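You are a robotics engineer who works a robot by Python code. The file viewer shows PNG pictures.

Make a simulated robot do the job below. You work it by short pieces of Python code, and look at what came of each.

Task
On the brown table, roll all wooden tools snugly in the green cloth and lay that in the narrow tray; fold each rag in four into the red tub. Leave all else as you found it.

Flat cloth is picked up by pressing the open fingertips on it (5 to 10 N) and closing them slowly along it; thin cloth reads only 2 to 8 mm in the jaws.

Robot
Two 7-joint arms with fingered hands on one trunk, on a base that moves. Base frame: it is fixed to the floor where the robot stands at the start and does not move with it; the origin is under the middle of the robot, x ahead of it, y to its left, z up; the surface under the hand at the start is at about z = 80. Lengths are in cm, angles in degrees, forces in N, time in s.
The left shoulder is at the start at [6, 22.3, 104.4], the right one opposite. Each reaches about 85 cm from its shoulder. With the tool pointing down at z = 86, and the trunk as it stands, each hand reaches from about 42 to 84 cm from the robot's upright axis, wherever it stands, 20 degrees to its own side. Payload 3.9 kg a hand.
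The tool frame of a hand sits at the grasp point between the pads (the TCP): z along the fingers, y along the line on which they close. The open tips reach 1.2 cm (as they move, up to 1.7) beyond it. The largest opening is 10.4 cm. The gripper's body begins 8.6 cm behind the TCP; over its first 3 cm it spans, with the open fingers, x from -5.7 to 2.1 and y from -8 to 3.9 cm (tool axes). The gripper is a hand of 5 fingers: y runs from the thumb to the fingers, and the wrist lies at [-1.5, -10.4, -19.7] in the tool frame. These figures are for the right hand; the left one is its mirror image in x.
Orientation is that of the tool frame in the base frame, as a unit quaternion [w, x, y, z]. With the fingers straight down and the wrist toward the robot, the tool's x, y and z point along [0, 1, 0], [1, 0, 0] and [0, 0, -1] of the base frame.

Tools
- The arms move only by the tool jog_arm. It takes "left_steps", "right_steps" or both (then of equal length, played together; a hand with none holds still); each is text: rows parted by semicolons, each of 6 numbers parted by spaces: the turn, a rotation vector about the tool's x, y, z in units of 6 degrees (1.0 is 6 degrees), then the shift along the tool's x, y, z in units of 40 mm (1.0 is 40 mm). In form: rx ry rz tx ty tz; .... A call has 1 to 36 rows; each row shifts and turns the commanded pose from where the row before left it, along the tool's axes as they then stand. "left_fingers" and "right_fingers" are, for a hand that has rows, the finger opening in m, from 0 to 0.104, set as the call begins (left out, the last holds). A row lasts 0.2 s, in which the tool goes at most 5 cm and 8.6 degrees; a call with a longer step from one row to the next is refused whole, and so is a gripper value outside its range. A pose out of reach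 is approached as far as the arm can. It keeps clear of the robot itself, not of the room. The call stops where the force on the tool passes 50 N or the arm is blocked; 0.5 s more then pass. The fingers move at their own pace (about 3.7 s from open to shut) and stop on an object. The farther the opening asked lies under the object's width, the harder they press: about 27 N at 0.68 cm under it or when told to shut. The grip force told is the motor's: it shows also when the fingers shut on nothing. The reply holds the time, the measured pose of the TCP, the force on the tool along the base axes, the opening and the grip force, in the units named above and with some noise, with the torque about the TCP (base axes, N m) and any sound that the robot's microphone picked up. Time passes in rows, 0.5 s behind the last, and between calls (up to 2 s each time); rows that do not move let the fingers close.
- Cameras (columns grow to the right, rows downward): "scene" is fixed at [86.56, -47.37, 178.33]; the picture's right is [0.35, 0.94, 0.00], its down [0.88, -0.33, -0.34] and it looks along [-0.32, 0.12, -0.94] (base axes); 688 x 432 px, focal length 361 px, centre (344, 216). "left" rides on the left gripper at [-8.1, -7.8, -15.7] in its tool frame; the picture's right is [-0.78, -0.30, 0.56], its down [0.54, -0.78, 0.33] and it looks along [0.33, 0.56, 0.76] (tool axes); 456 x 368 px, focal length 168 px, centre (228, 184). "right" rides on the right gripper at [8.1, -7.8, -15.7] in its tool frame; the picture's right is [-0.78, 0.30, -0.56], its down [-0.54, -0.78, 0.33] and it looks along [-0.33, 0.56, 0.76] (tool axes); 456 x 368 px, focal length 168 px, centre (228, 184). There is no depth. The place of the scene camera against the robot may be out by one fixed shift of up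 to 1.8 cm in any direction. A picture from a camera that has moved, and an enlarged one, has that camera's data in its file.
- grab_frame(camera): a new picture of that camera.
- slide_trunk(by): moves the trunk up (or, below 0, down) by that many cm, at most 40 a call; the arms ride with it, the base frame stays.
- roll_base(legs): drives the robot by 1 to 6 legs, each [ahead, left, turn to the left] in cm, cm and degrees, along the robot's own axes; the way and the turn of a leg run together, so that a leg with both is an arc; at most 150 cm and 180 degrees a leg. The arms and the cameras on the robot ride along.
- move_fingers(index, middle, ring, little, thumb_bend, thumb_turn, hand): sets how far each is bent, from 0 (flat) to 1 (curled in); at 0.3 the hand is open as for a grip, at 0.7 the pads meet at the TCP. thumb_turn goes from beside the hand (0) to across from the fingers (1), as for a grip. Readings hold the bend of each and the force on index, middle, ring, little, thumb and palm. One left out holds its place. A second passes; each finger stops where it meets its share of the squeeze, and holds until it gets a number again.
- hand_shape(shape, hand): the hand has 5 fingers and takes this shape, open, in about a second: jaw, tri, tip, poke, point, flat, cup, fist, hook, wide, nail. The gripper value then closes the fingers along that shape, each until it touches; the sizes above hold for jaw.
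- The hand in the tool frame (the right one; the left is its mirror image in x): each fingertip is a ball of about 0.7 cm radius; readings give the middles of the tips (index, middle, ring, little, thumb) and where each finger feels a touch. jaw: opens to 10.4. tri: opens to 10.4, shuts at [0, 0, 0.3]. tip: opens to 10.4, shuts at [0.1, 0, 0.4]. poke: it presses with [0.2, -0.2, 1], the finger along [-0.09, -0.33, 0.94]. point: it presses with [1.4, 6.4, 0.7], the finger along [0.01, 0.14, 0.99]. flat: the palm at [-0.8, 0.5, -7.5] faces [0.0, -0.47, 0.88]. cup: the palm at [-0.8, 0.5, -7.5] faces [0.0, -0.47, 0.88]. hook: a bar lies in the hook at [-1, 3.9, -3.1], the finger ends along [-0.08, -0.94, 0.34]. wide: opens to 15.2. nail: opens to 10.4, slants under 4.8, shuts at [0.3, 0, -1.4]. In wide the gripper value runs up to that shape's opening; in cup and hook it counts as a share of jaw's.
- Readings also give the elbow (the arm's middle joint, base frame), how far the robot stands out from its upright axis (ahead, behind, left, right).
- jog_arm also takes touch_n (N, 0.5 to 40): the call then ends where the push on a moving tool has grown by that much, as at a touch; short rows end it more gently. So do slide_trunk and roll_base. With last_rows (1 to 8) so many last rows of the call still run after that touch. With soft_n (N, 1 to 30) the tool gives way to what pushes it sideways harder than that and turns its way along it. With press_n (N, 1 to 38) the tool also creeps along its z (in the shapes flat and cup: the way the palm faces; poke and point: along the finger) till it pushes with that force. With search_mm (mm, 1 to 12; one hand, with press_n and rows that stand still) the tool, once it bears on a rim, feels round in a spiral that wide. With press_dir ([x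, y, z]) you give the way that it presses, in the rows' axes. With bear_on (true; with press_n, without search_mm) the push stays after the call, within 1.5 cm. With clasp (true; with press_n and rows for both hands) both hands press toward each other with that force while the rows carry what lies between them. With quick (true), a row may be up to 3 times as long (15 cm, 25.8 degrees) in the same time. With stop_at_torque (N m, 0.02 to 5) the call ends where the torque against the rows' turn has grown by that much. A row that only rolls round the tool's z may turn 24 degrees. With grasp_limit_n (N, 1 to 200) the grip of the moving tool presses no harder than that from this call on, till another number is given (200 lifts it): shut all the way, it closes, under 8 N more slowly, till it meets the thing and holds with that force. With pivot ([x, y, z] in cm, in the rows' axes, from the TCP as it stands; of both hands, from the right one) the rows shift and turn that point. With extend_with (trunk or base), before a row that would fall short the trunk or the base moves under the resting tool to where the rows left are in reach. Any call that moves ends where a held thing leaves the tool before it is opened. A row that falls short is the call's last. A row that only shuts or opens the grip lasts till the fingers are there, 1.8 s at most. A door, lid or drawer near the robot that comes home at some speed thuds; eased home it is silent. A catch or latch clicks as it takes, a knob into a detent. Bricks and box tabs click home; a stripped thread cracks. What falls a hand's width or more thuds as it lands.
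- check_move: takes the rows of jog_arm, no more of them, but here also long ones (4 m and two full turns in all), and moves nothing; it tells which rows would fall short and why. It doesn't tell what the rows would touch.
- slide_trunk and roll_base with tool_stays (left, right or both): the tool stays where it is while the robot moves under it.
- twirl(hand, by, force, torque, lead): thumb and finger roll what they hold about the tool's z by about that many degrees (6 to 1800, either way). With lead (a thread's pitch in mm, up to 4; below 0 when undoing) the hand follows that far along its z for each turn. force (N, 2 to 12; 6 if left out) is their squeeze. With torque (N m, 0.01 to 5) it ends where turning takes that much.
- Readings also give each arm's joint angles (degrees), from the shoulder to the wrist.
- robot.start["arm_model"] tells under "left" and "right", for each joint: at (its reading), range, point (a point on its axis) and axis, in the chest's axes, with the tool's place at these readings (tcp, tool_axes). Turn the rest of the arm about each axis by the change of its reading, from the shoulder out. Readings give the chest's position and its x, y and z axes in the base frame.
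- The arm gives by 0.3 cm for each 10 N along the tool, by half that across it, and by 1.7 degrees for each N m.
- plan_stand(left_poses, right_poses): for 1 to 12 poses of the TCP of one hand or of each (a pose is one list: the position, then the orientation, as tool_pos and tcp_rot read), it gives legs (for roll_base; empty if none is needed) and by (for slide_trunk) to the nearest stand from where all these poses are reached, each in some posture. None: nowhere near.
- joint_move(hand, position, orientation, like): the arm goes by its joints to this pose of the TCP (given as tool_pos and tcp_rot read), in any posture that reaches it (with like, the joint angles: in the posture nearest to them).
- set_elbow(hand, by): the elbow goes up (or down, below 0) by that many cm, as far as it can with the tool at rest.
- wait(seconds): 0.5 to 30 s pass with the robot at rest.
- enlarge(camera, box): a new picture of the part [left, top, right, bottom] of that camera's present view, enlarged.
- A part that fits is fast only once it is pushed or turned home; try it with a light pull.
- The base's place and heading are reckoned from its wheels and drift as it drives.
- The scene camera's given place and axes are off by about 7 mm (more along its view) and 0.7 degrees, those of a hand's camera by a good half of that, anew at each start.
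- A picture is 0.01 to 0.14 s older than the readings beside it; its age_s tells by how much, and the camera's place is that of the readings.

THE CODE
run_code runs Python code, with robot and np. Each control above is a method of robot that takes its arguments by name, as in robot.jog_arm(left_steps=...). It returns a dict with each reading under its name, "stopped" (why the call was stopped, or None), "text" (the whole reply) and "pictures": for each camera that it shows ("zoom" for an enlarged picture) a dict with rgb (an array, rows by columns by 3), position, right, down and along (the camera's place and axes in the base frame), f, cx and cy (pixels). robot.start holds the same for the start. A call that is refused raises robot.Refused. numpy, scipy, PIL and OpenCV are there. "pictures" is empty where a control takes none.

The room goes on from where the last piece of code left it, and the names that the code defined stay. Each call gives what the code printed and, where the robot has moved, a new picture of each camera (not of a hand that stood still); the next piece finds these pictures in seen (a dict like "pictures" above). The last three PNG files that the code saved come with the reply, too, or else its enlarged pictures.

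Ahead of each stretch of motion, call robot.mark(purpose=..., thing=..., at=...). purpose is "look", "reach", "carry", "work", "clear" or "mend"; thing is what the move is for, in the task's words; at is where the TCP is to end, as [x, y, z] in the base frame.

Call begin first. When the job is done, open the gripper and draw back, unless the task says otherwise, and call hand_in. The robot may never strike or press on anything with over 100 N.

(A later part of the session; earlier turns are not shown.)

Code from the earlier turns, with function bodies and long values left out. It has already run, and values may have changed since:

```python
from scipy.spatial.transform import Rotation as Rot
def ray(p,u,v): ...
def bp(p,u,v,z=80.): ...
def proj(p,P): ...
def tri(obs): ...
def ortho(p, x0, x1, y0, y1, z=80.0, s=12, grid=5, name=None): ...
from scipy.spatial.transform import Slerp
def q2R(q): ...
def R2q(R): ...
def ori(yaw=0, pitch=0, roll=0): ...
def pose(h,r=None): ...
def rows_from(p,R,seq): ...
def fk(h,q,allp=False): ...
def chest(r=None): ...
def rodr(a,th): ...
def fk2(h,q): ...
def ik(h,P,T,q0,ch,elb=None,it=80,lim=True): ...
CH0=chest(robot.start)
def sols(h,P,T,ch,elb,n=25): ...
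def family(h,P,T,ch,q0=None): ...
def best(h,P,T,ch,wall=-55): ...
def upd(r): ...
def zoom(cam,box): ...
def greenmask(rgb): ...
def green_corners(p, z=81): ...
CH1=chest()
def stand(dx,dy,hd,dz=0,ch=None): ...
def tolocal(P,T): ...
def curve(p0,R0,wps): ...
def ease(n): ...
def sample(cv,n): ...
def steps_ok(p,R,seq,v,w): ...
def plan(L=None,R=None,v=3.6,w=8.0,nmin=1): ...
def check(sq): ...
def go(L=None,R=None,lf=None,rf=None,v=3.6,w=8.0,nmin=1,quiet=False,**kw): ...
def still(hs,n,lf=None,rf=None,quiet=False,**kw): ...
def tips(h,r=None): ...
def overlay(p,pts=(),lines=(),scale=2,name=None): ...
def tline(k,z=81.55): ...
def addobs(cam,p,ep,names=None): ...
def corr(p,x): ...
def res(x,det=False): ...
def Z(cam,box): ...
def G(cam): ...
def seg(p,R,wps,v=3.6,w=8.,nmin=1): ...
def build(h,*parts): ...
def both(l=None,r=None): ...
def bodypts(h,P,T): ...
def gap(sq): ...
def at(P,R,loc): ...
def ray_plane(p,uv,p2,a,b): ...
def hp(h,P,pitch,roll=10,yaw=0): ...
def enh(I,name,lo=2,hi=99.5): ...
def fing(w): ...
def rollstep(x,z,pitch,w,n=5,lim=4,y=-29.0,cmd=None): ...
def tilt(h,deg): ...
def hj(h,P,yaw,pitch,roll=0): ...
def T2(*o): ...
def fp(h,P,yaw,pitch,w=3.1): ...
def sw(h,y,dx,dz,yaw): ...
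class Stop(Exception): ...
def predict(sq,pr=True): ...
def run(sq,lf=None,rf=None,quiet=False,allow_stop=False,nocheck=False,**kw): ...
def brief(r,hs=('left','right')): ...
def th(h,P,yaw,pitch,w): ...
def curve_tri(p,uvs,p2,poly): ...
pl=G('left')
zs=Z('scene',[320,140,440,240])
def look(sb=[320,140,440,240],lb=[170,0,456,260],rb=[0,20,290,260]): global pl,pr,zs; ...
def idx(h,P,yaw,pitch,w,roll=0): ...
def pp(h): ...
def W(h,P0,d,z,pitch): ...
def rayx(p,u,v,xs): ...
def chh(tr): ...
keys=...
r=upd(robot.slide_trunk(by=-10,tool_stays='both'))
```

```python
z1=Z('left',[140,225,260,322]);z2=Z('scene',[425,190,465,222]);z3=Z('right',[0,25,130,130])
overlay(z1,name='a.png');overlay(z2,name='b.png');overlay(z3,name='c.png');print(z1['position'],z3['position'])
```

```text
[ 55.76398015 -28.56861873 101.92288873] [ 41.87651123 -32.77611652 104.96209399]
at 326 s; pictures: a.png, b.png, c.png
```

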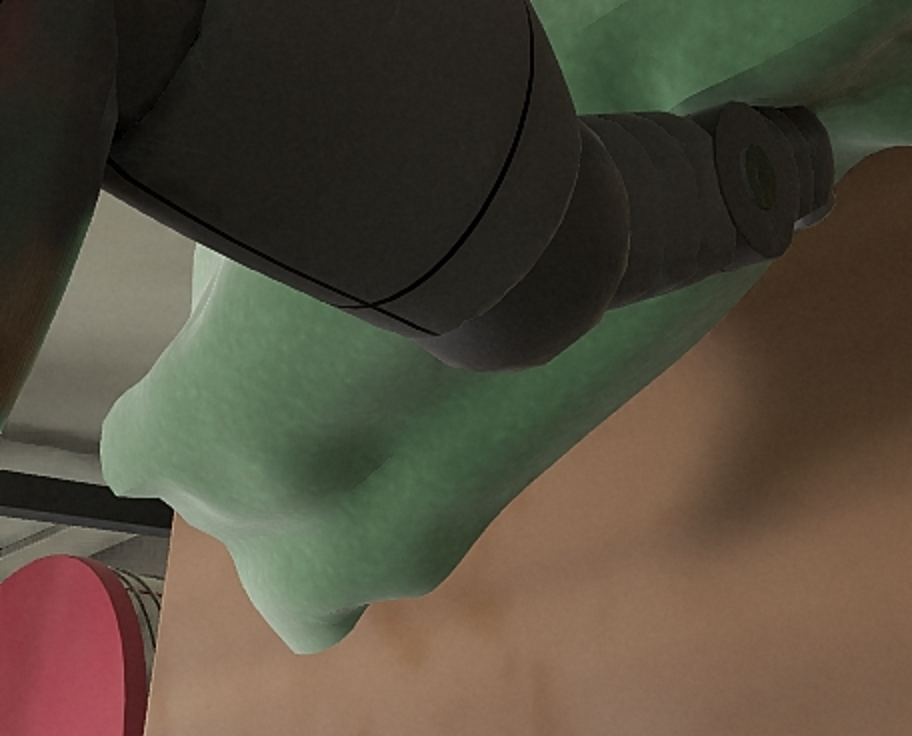

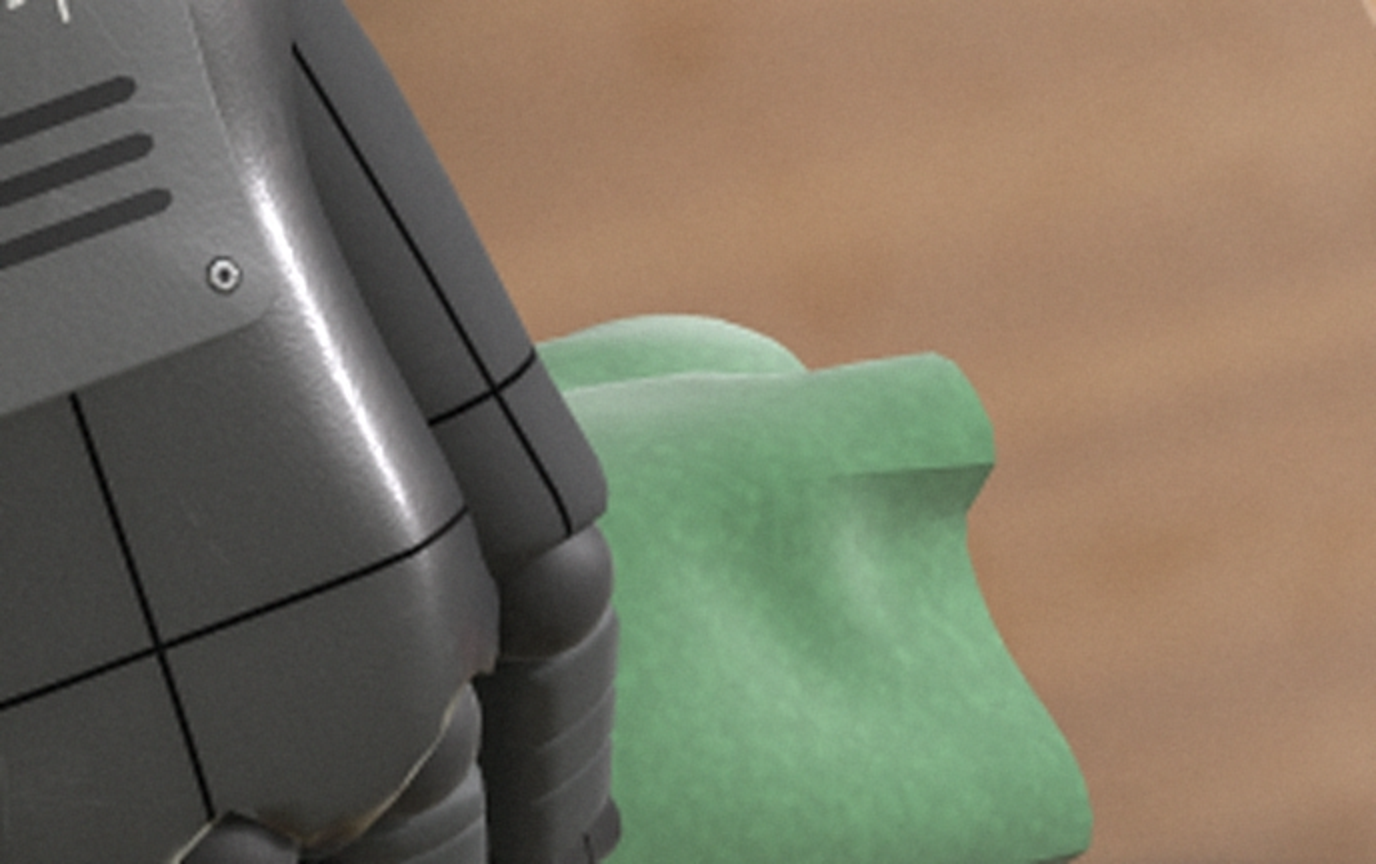

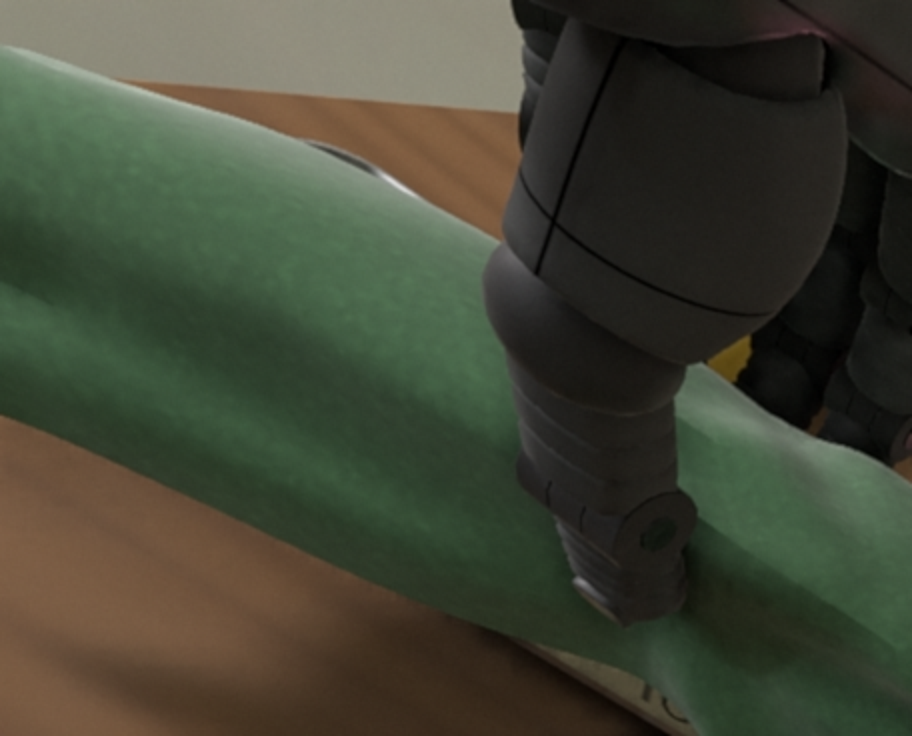

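```python
p,R=pose('left');tl=R.T@(tips('left')[4]-p);print(tl)
def TH(x,z,pt,y=-20.6):
    R=ori(-1,pt,0);return (at([x,y,z],R,tl),R)
robot.mark(purpose='carry',thing='green cloth with the wooden tools',at=[74.7,-20.5,81.8])
l=build('left',([TH(71,87.6,22),TH(75.3,85.6,28),TH(75.7,83.3,28)],dict(v=1.3)),([TH(74.7,82.85,27),TH(73.3,82.3,23),TH(72.2,81.7,16),TH(71.6,81.45,8),TH(71.45,81.35,3)],dict(v=.45,w=3)))
sq=both(l);print(len(l),gap(sq));predict(sq)
n1=len(build('left',([TH(71,87.6,22),TH(75.3,85.6,28),TH(75.7,83.3,28)],dict(v=1.3))))
run({'left':l[:n1+7]})
print(tips('left').round(2))
look(sb=[350,205,500,310],lb=[130,60,400,330],rb=[20,20,240,200])
```

```text
[-0.25 -3.36  0.33]
45 (np.float64(8.1), 0)
left n 45 err 0.0 margin 17.0 elb ymin 7.8 end [ 73.  11. -70.  71.  28. -78.  66.] [49.  8. 99.]
t 330.9 stopped: None 
  left pos [76.3, -20.36, 83.85] F [0.4, 0.2, -0.9] w 2.59 gf 26.5 ff [12.0, 0.5, 1.3, 0.0, 13.1, 0.0] elb [48.3, 10.0, 97.4] q [70, 14, -76, 81, 6, -76, 78]
[[ 78.56 -20.92  84.27]
 [ 78.57 -19.2   84.18]
 [ 77.82 -17.66  84.52]
 [ 77.03 -16.07  85.46]
 [ 73.39 -20.42  82.32]]
at 331 s; pictures: scene, left, a.png, b.png, c.png
```

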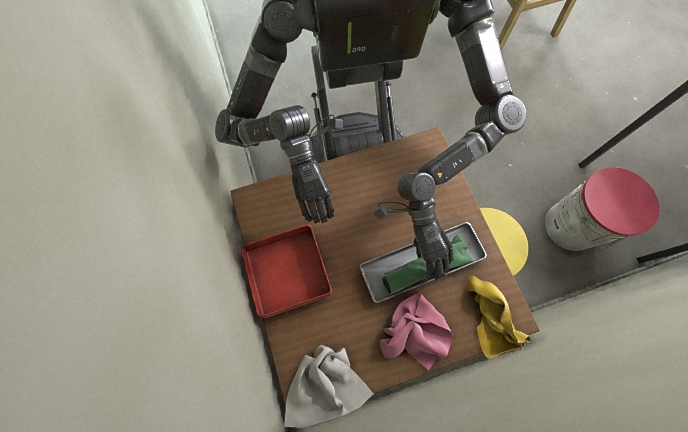

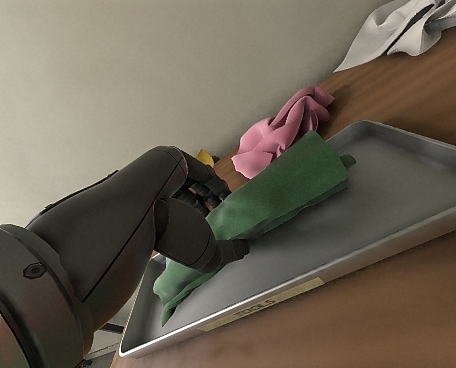

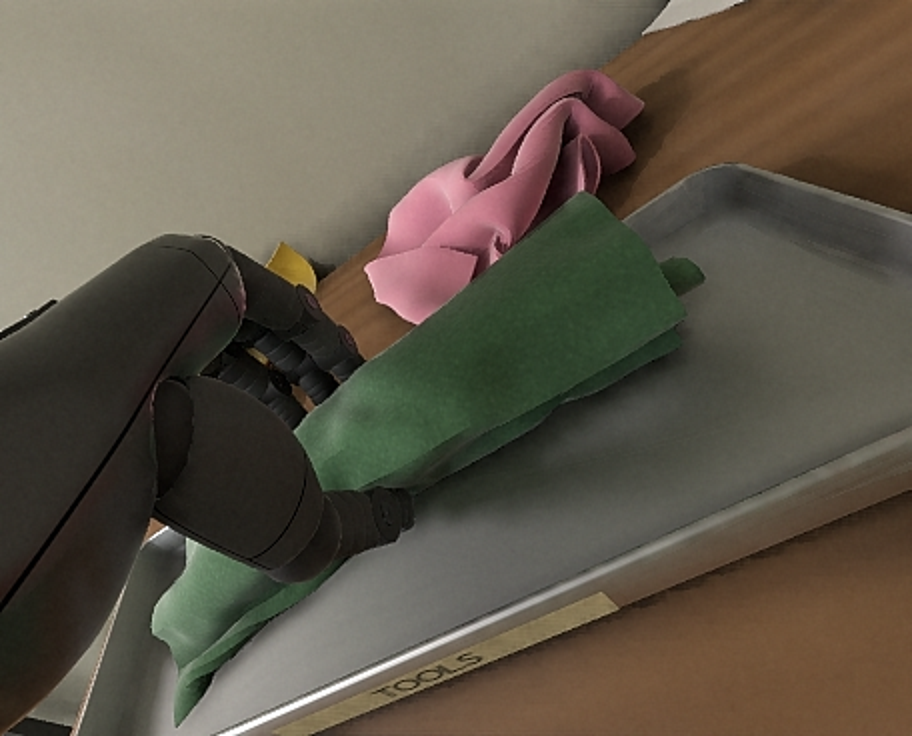

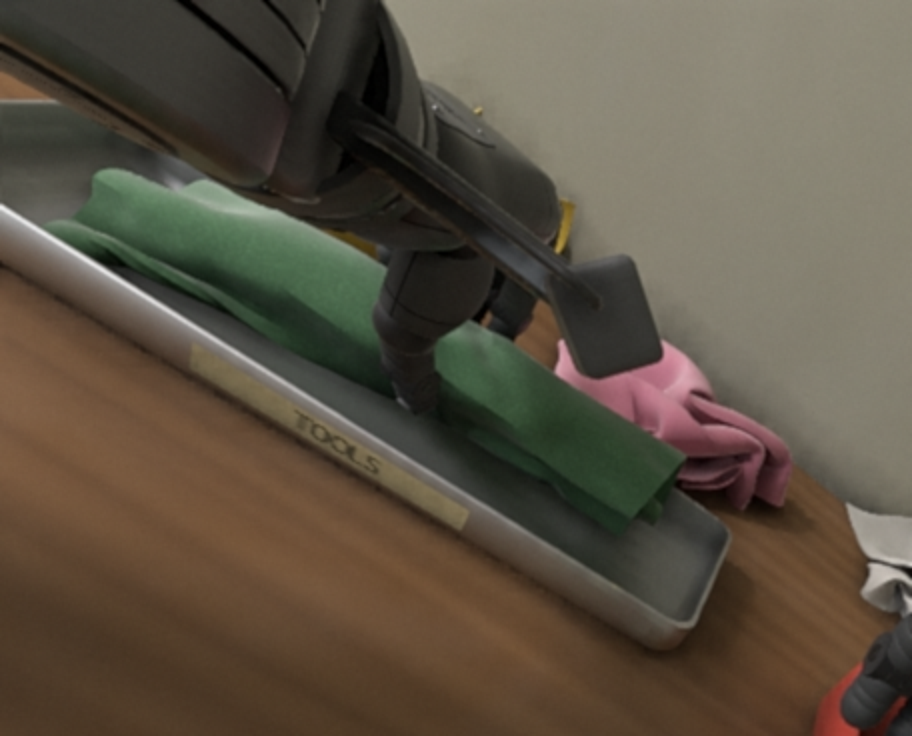

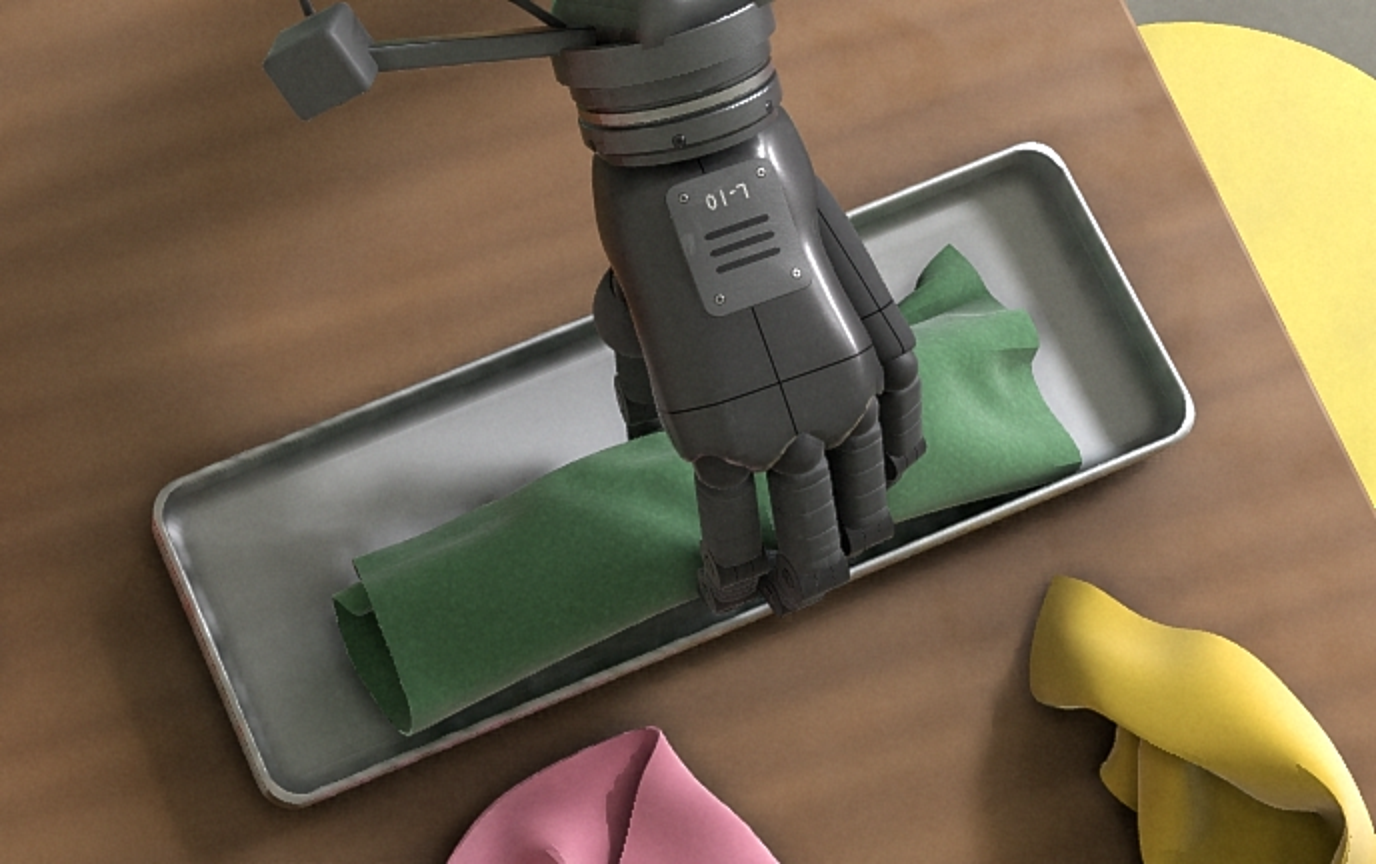

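```python
def TH(x,z,pt,rl=0,y=-20.6):
    R=ori(-1,pt,rl);return (at([x,y,z],R,tl),R)
robot.mark(purpose='mend',thing='green cloth with the wooden tools',at=[76.5,-20.5,84.8])
run(both(build('left',([TH(73.6,82.8,30,10)],dict(v=.5,w=3)))))
print(tips('left').round(2))
look(sb=[350,205,500,310],lb=[130,130,400,348],rb=[0,20,220,198])
```

```text
t 332.5 stopped: None 
  left pos [76.39, -20.77, 84.86] F [0.9, 0.2, -0.7] w 2.59 gf 25.6 ff [11.9, 0.6, 0.8, 0.0, 13.5, 0.0] elb [48.5, 8.0, 97.9] q [72, 11, -81, 79, -1, -81, 76]
[[ 78.58 -21.42  85.45]
 [ 78.59 -19.71  85.67]
 [ 77.79 -18.25  86.17]
 [ 76.87 -16.82  87.26]
 [ 73.7  -20.61  82.98]]
at 333 s; pictures: scene, left, a.png, b.png, c.png
```

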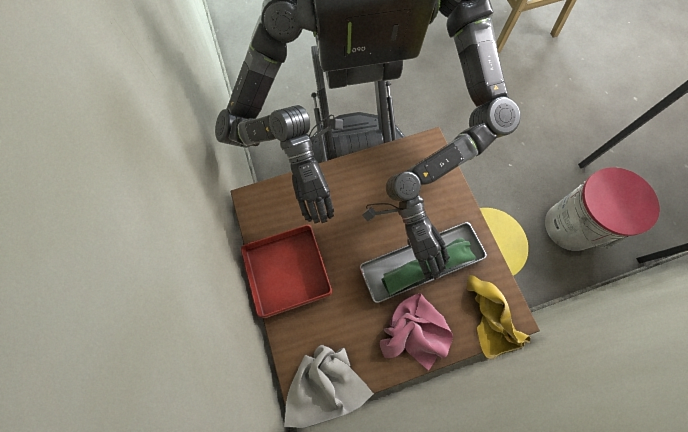

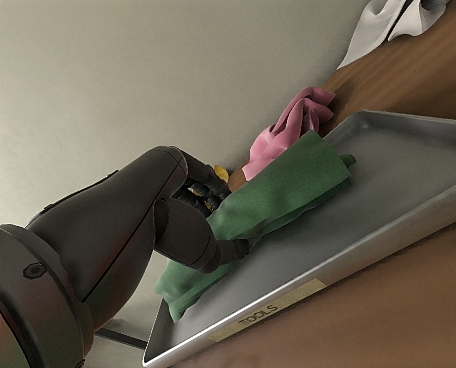

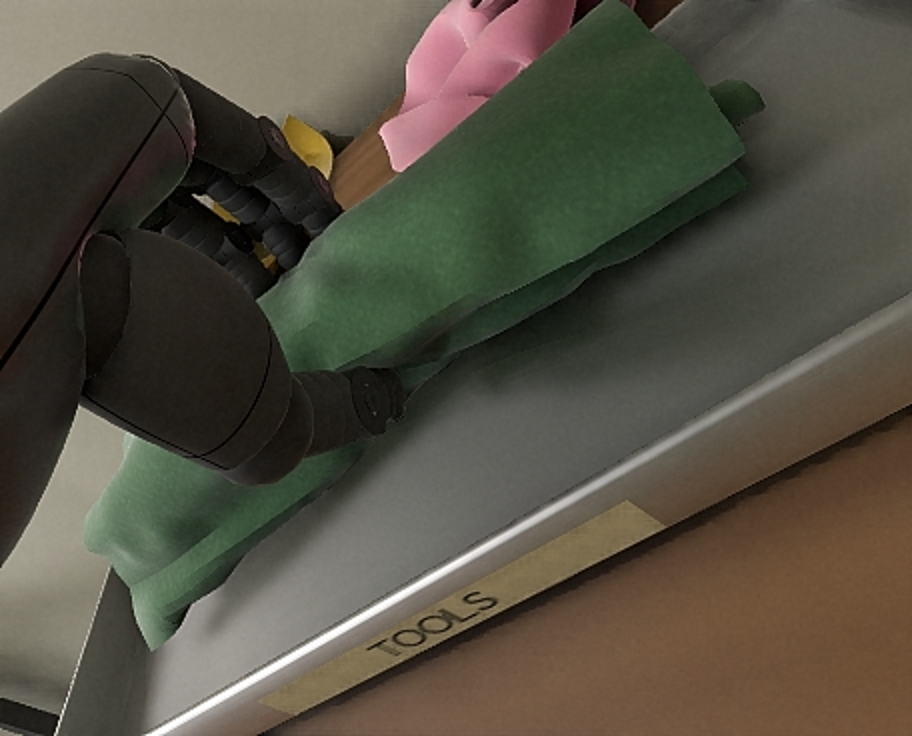

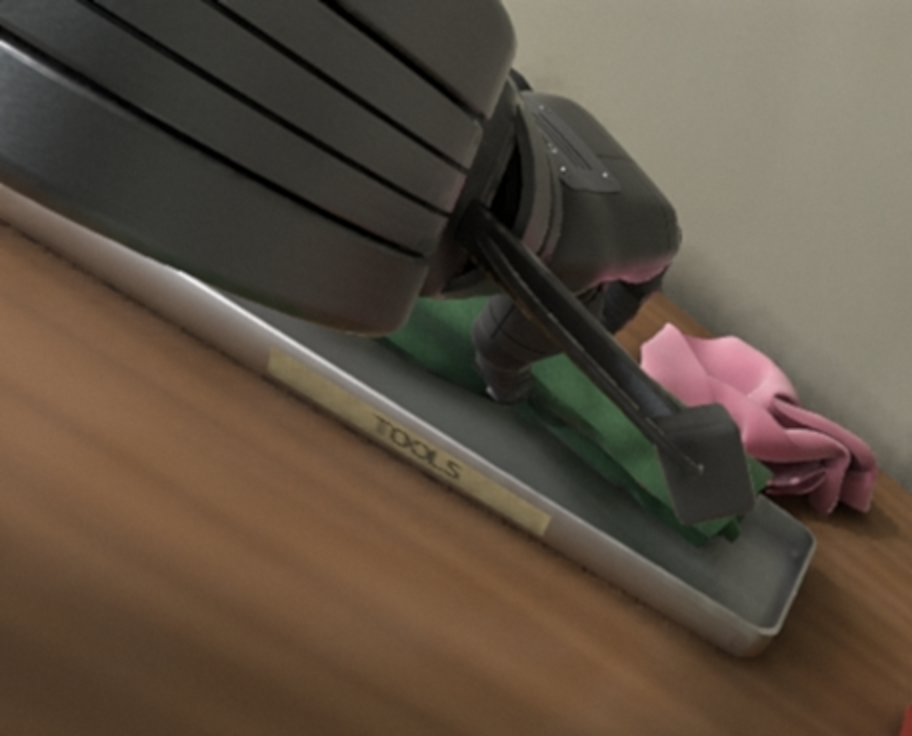

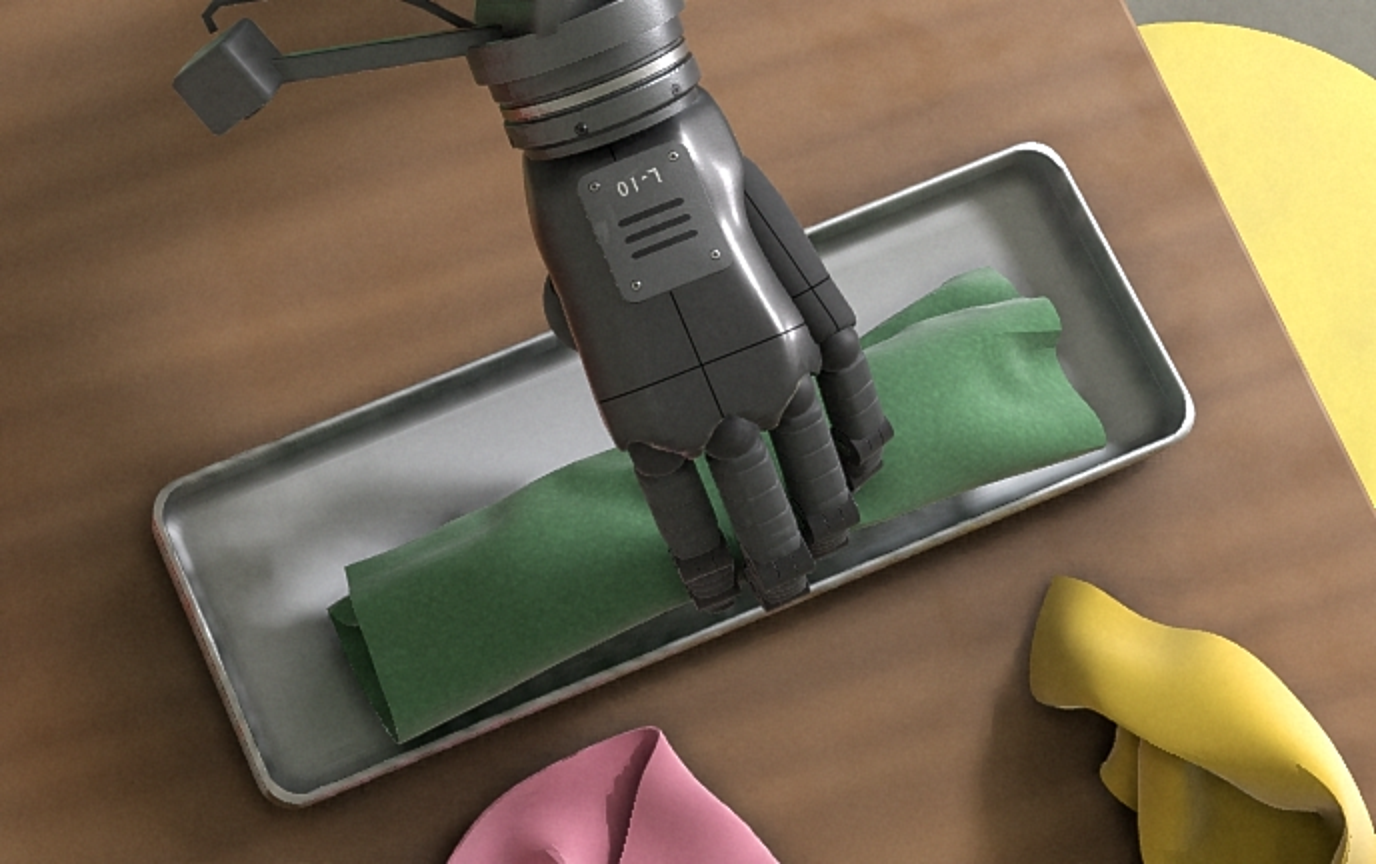

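```python
z1=Z('left',[140,255,240,336]);z2=Z('scene',[435,228,470,258])
overlay(z1,name='a.png');overlay(z2,name='b.png')
print(T2((pl,150,652),(zs,985,268)),T2((pl,128,588),(zs,1052,298)),T2((pl,95,550),(zs,1062,330)),T2((pl,150,652),(zs,1000,275)))
```

```text
([71.36, -7.22, 81.61], [0.13, 0.13]) ([73.32, -6.12, 82.7], [0.02, 0.02]) ([74.24, -6.77, 84.47], [0.49, 0.49]) ([71.65, -6.68, 81.31], [0.2, 0.2])
at 335 s; pictures: a.png, b.png
```

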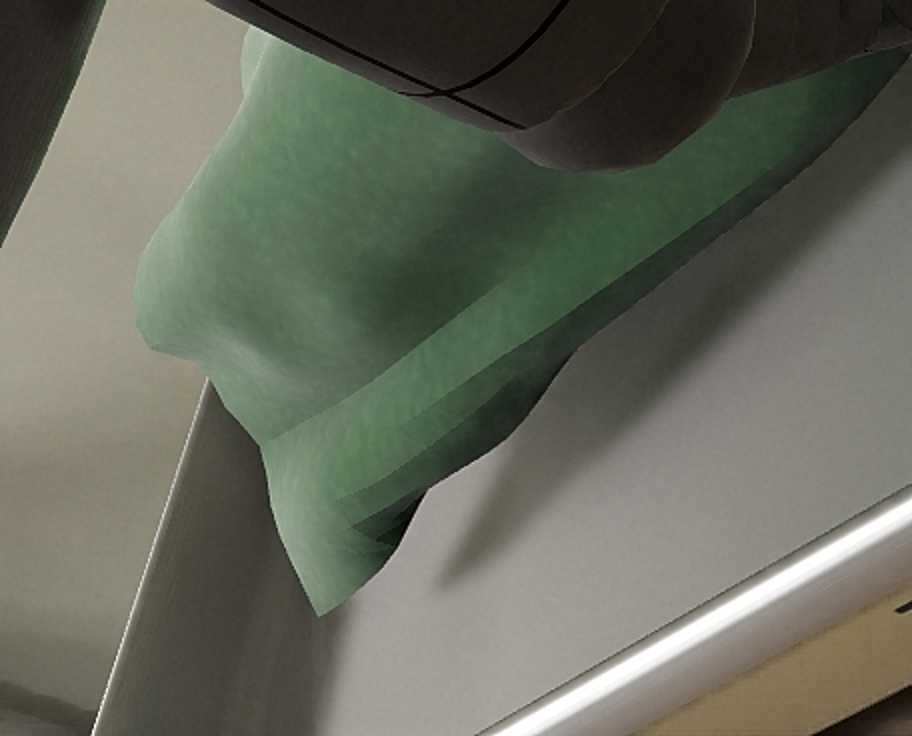

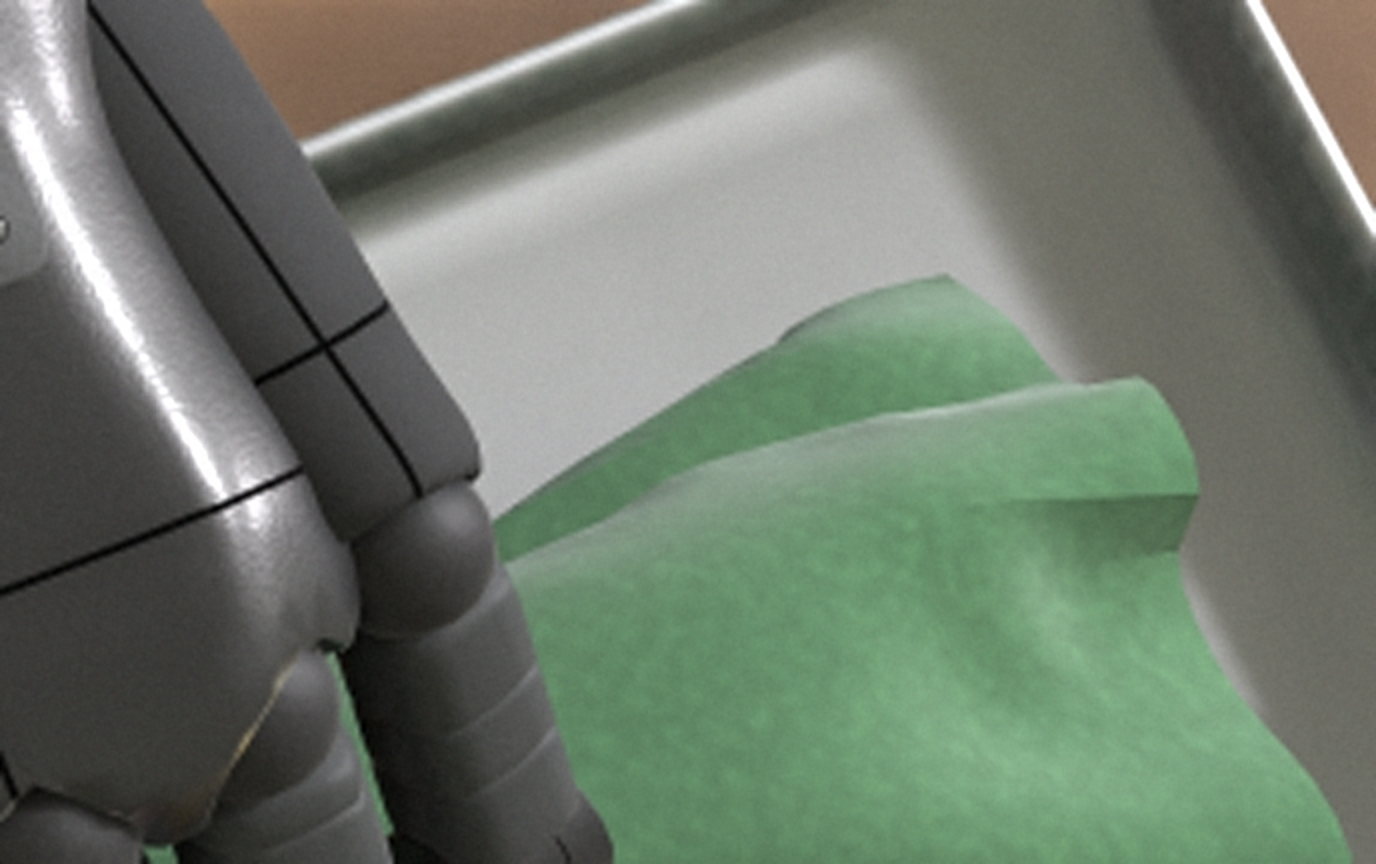

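```python
def TH(x,z,pt,rl=0,yw=-1,y=-20.6):
    R=ori(yw,pt,rl);return (at([x,y,z],R,tl),R)
robot.mark(purpose='carry',thing='green cloth with the wooden tools',at=[74.2,-20.5,81.8])
run(both(build('left',([TH(71.9,82.8,30,10,3),TH(70.7,82.75,28,10,6),TH(70.7,82.1,18,5,6)],dict(v=.5,w=3)))))
print(tips('left').round(2))
look(sb=[350,205,500,310],lb=[130,130,400,348],rb=[0,20,220,198])
```

```text
t 339.0 stopped: None 
  left pos [73.8, -20.15, 83.52] F [0.3, 0.3, -0.7] w 2.59 gf 26.4 ff [12.2, 0.6, 1.1, 0.0, 14.0, 0.0] elb [48.1, 7.2, 97.2] q [70, 10, -74, 79, 8, -88, 76]
[[ 76.14 -20.44  83.69]
 [ 75.94 -18.74  83.76]
 [ 75.04 -17.34  84.3 ]
 [ 74.16 -15.94  85.43]
 [ 70.8  -20.54  82.24]]
at 339 s; pictures: scene, left, a.png, b.png, c.png
```

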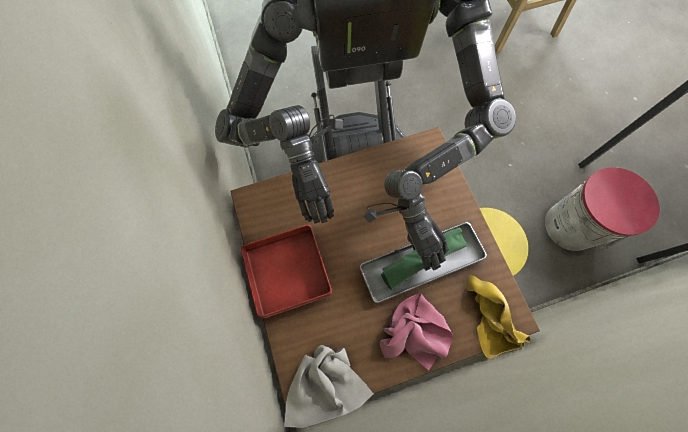

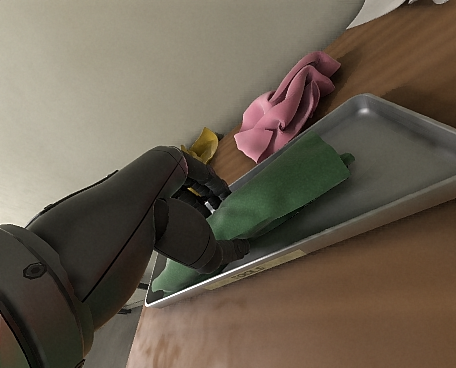

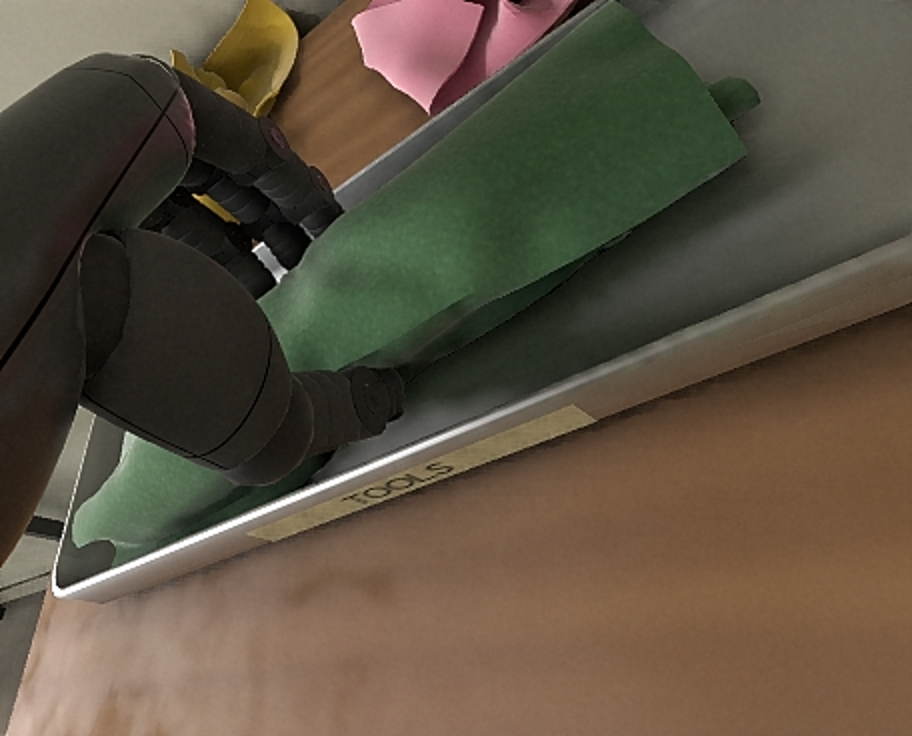

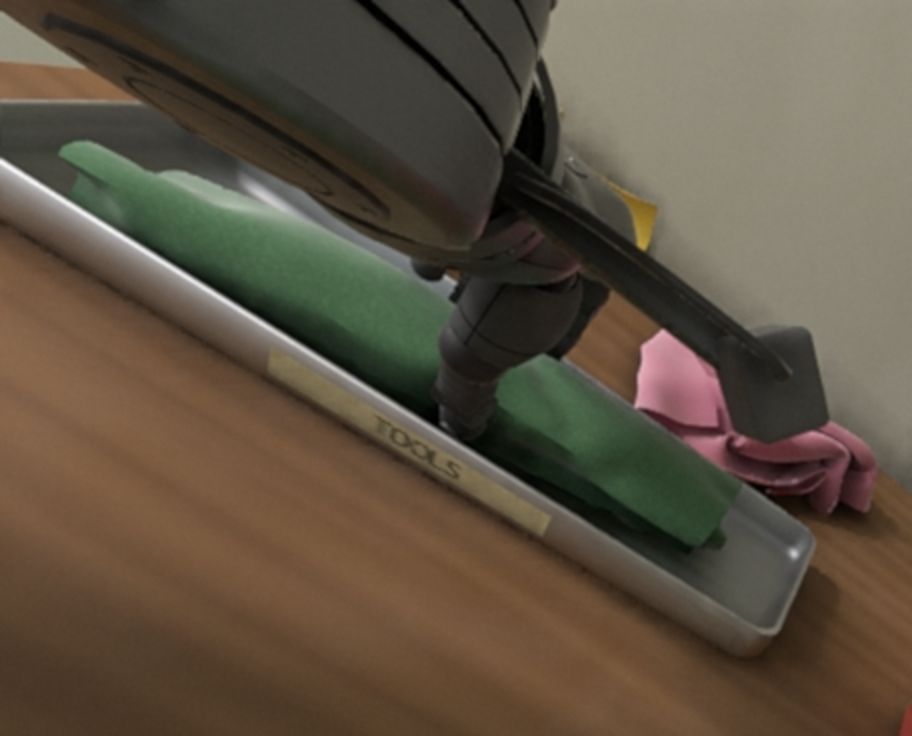

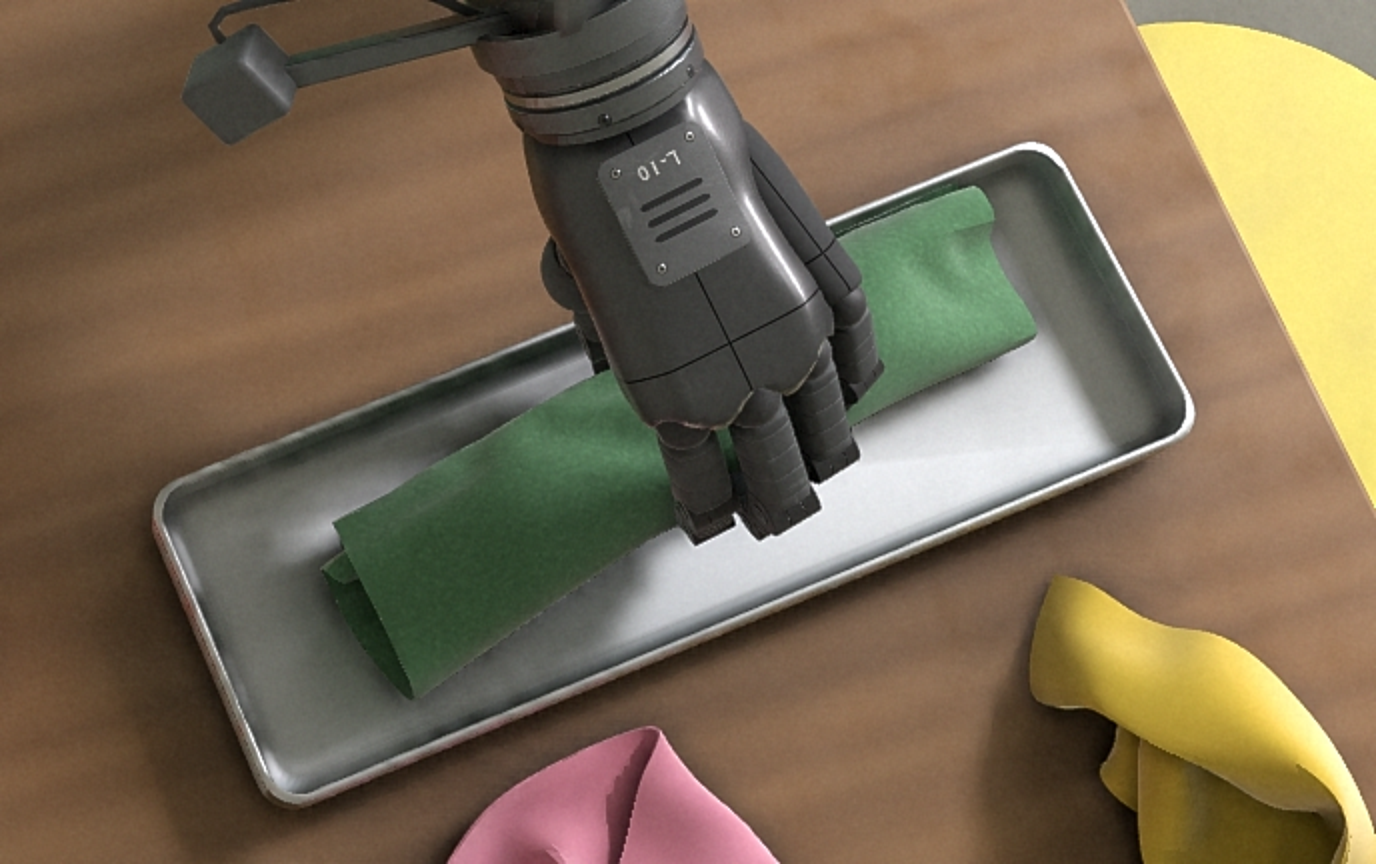

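```python
run(both(build('left',([TH(70.5,81.65,10,1.5,4),TH(70.45,81.35,4,0,2.5)],dict(v=.5,w=3)))))
print(tips('left').round(2))
p,R=pose('left')
robot.mark(purpose='clear',thing='green cloth with the wooden tools',at=[74,-20,90])
l=build('left',([(p+[.25,0,0],None)],dict(nmin=3)),3,([(p+[.3,0,2.5],None)],dict(v=.6)))
run(both(l),lf=5.8)
go(L=[(p+[0,1,6],None),(np.array([75,-13,92.]),ori(0,12,0))],lf=6.5)
look(sb=[350,205,500,310],lb=[170,60,456,290],rb=[0,20,220,198])
```

```text
t 343.0 stopped: None 
  left pos [73.72, -20.26, 81.95] F [-0.1, 0.4, 0.9] w 2.59 gf 25.4 ff [12.1, 0.7, 3.1, 0.1, 14.0, 0.0] elb [48.3, 7.8, 97.5] q [70, 10, -68, 74, 23, -83, 69]
[[ 76.02 -20.66  81.6 ]
 [ 75.89 -18.94  81.52]
 [ 75.07 -17.47  82.13]
 [ 74.64 -15.9   83.25]
 [ 70.49 -20.62  81.46]]
t 346.4 stopped: None 
  left pos [74.02, -20.21, 84.38] F [0.0, 0.3, 0.2] w 5.78 gf 0.0 ff [0.0, 0.0, 0.1, 0.0, 0.1, 0.0] elb [48.7, 7.7, 98.5] q [72, 11, -66, 75, 24, -85, 68]
t 348.0 stopped: None 
  left pos [75.03, -12.94, 92.01] F [0.1, 0.3, 0.2] w 6.35 gf 0.1 ff [0.0, 0.0, 0.0, 0.1, 0.0, 0.1] elb [48.9, 15.3, 100.7] q [74, 24, -63, 92, 25, -87, 64]
at 348 s; pictures: scene, left, a.png, b.png, c.png
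```

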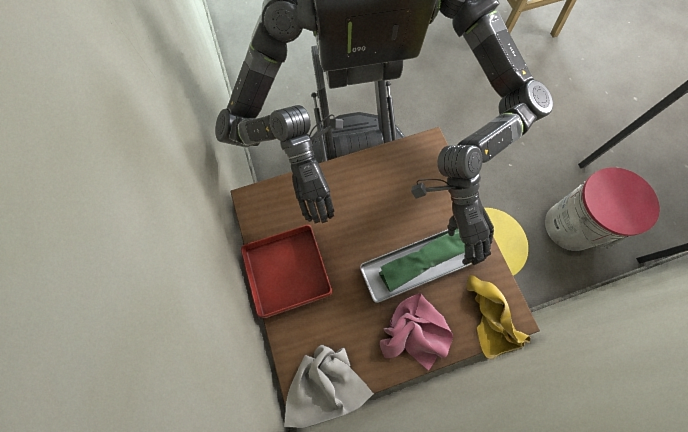

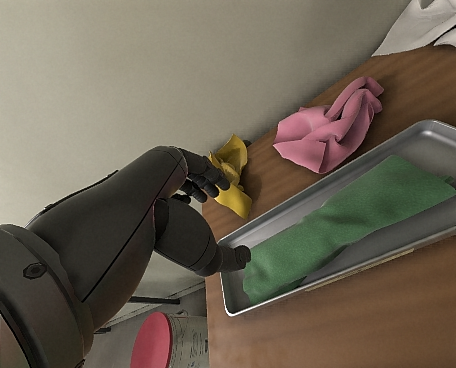

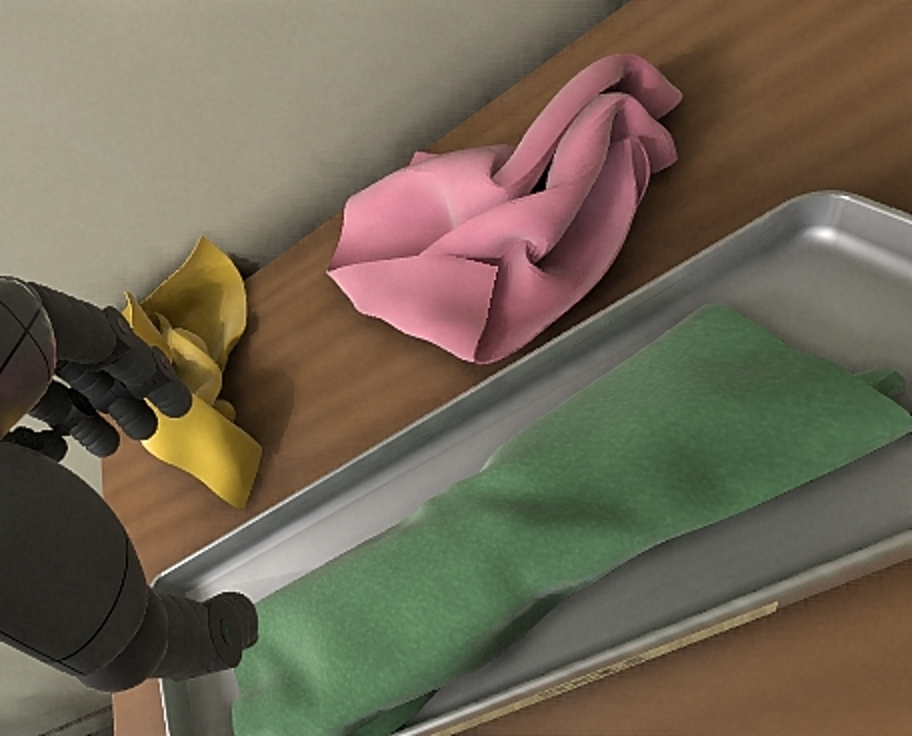

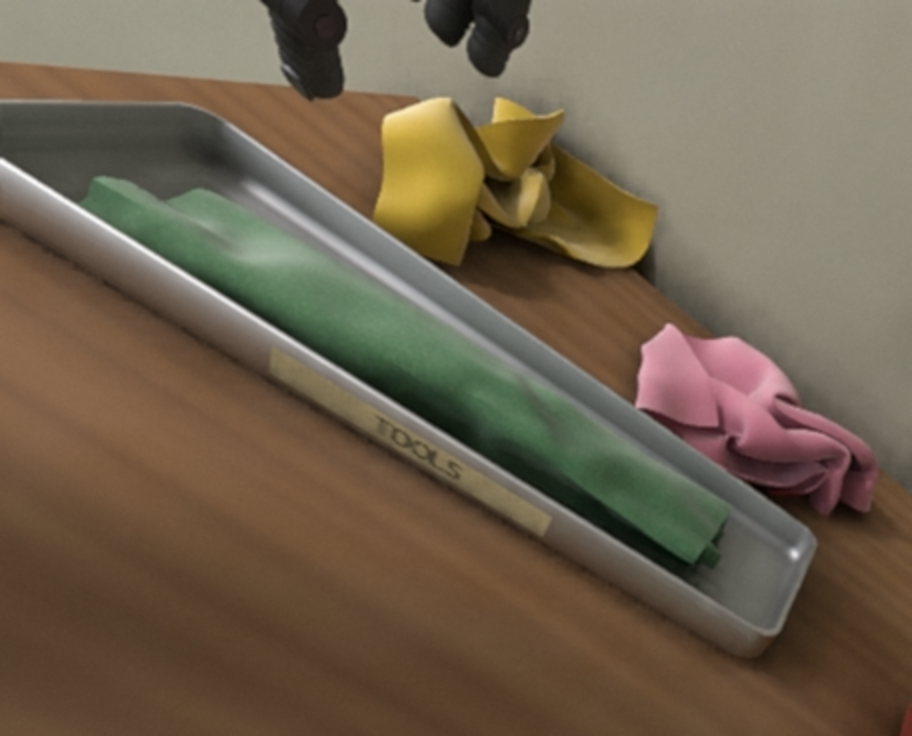

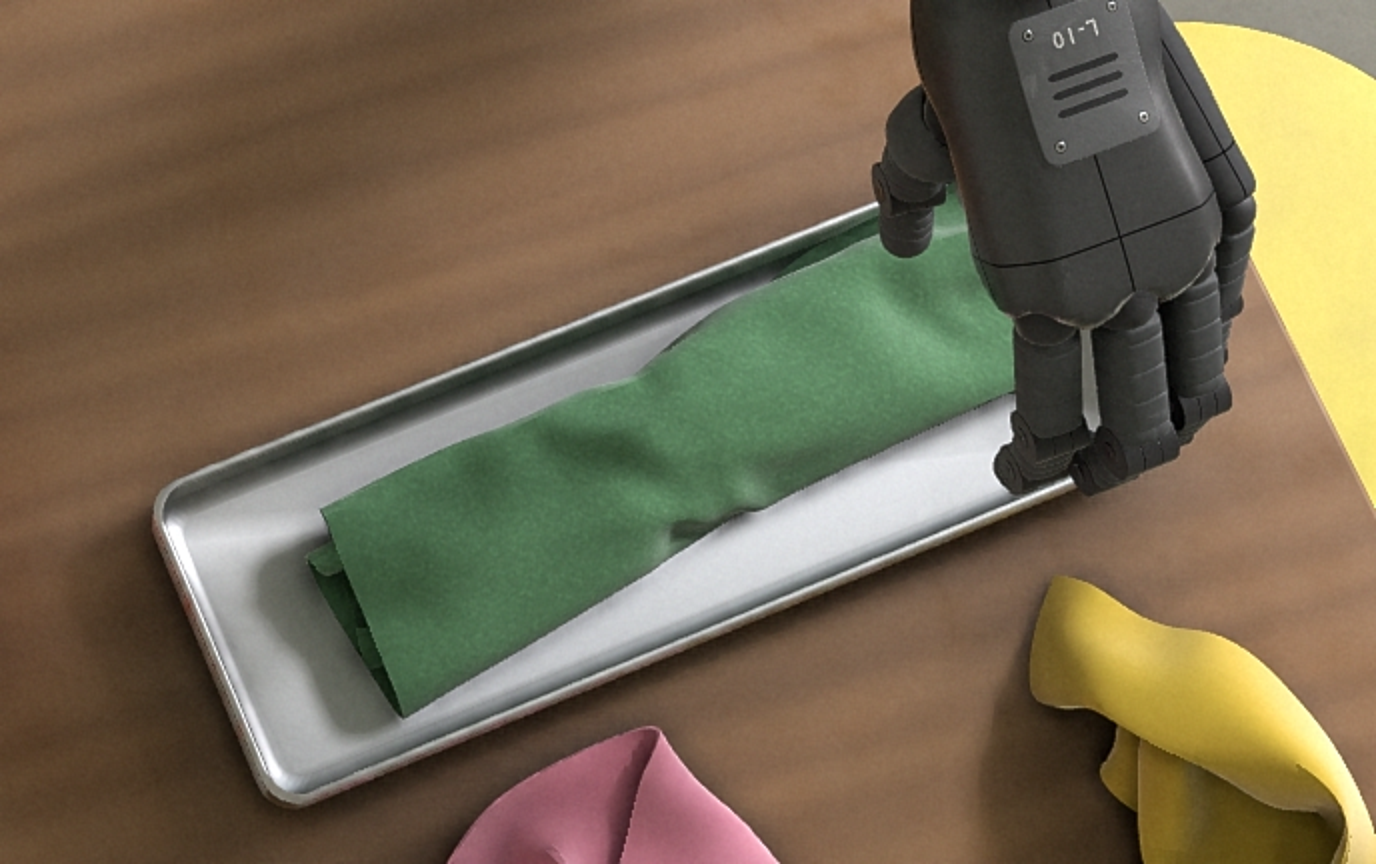

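```python
I,_=ortho(zs,66,82,-38,-2,z=81.8,s=32,grid=2,name='a.png')
zy=Z('scene',[455,268,555,365]);overlay(zy,name='b.png')
zp=Z('scene',[370,285,465,378]);overlay(zp,name='c.png')
```

```text
at 348 s; pictures: a.png, b.png, c.png
```

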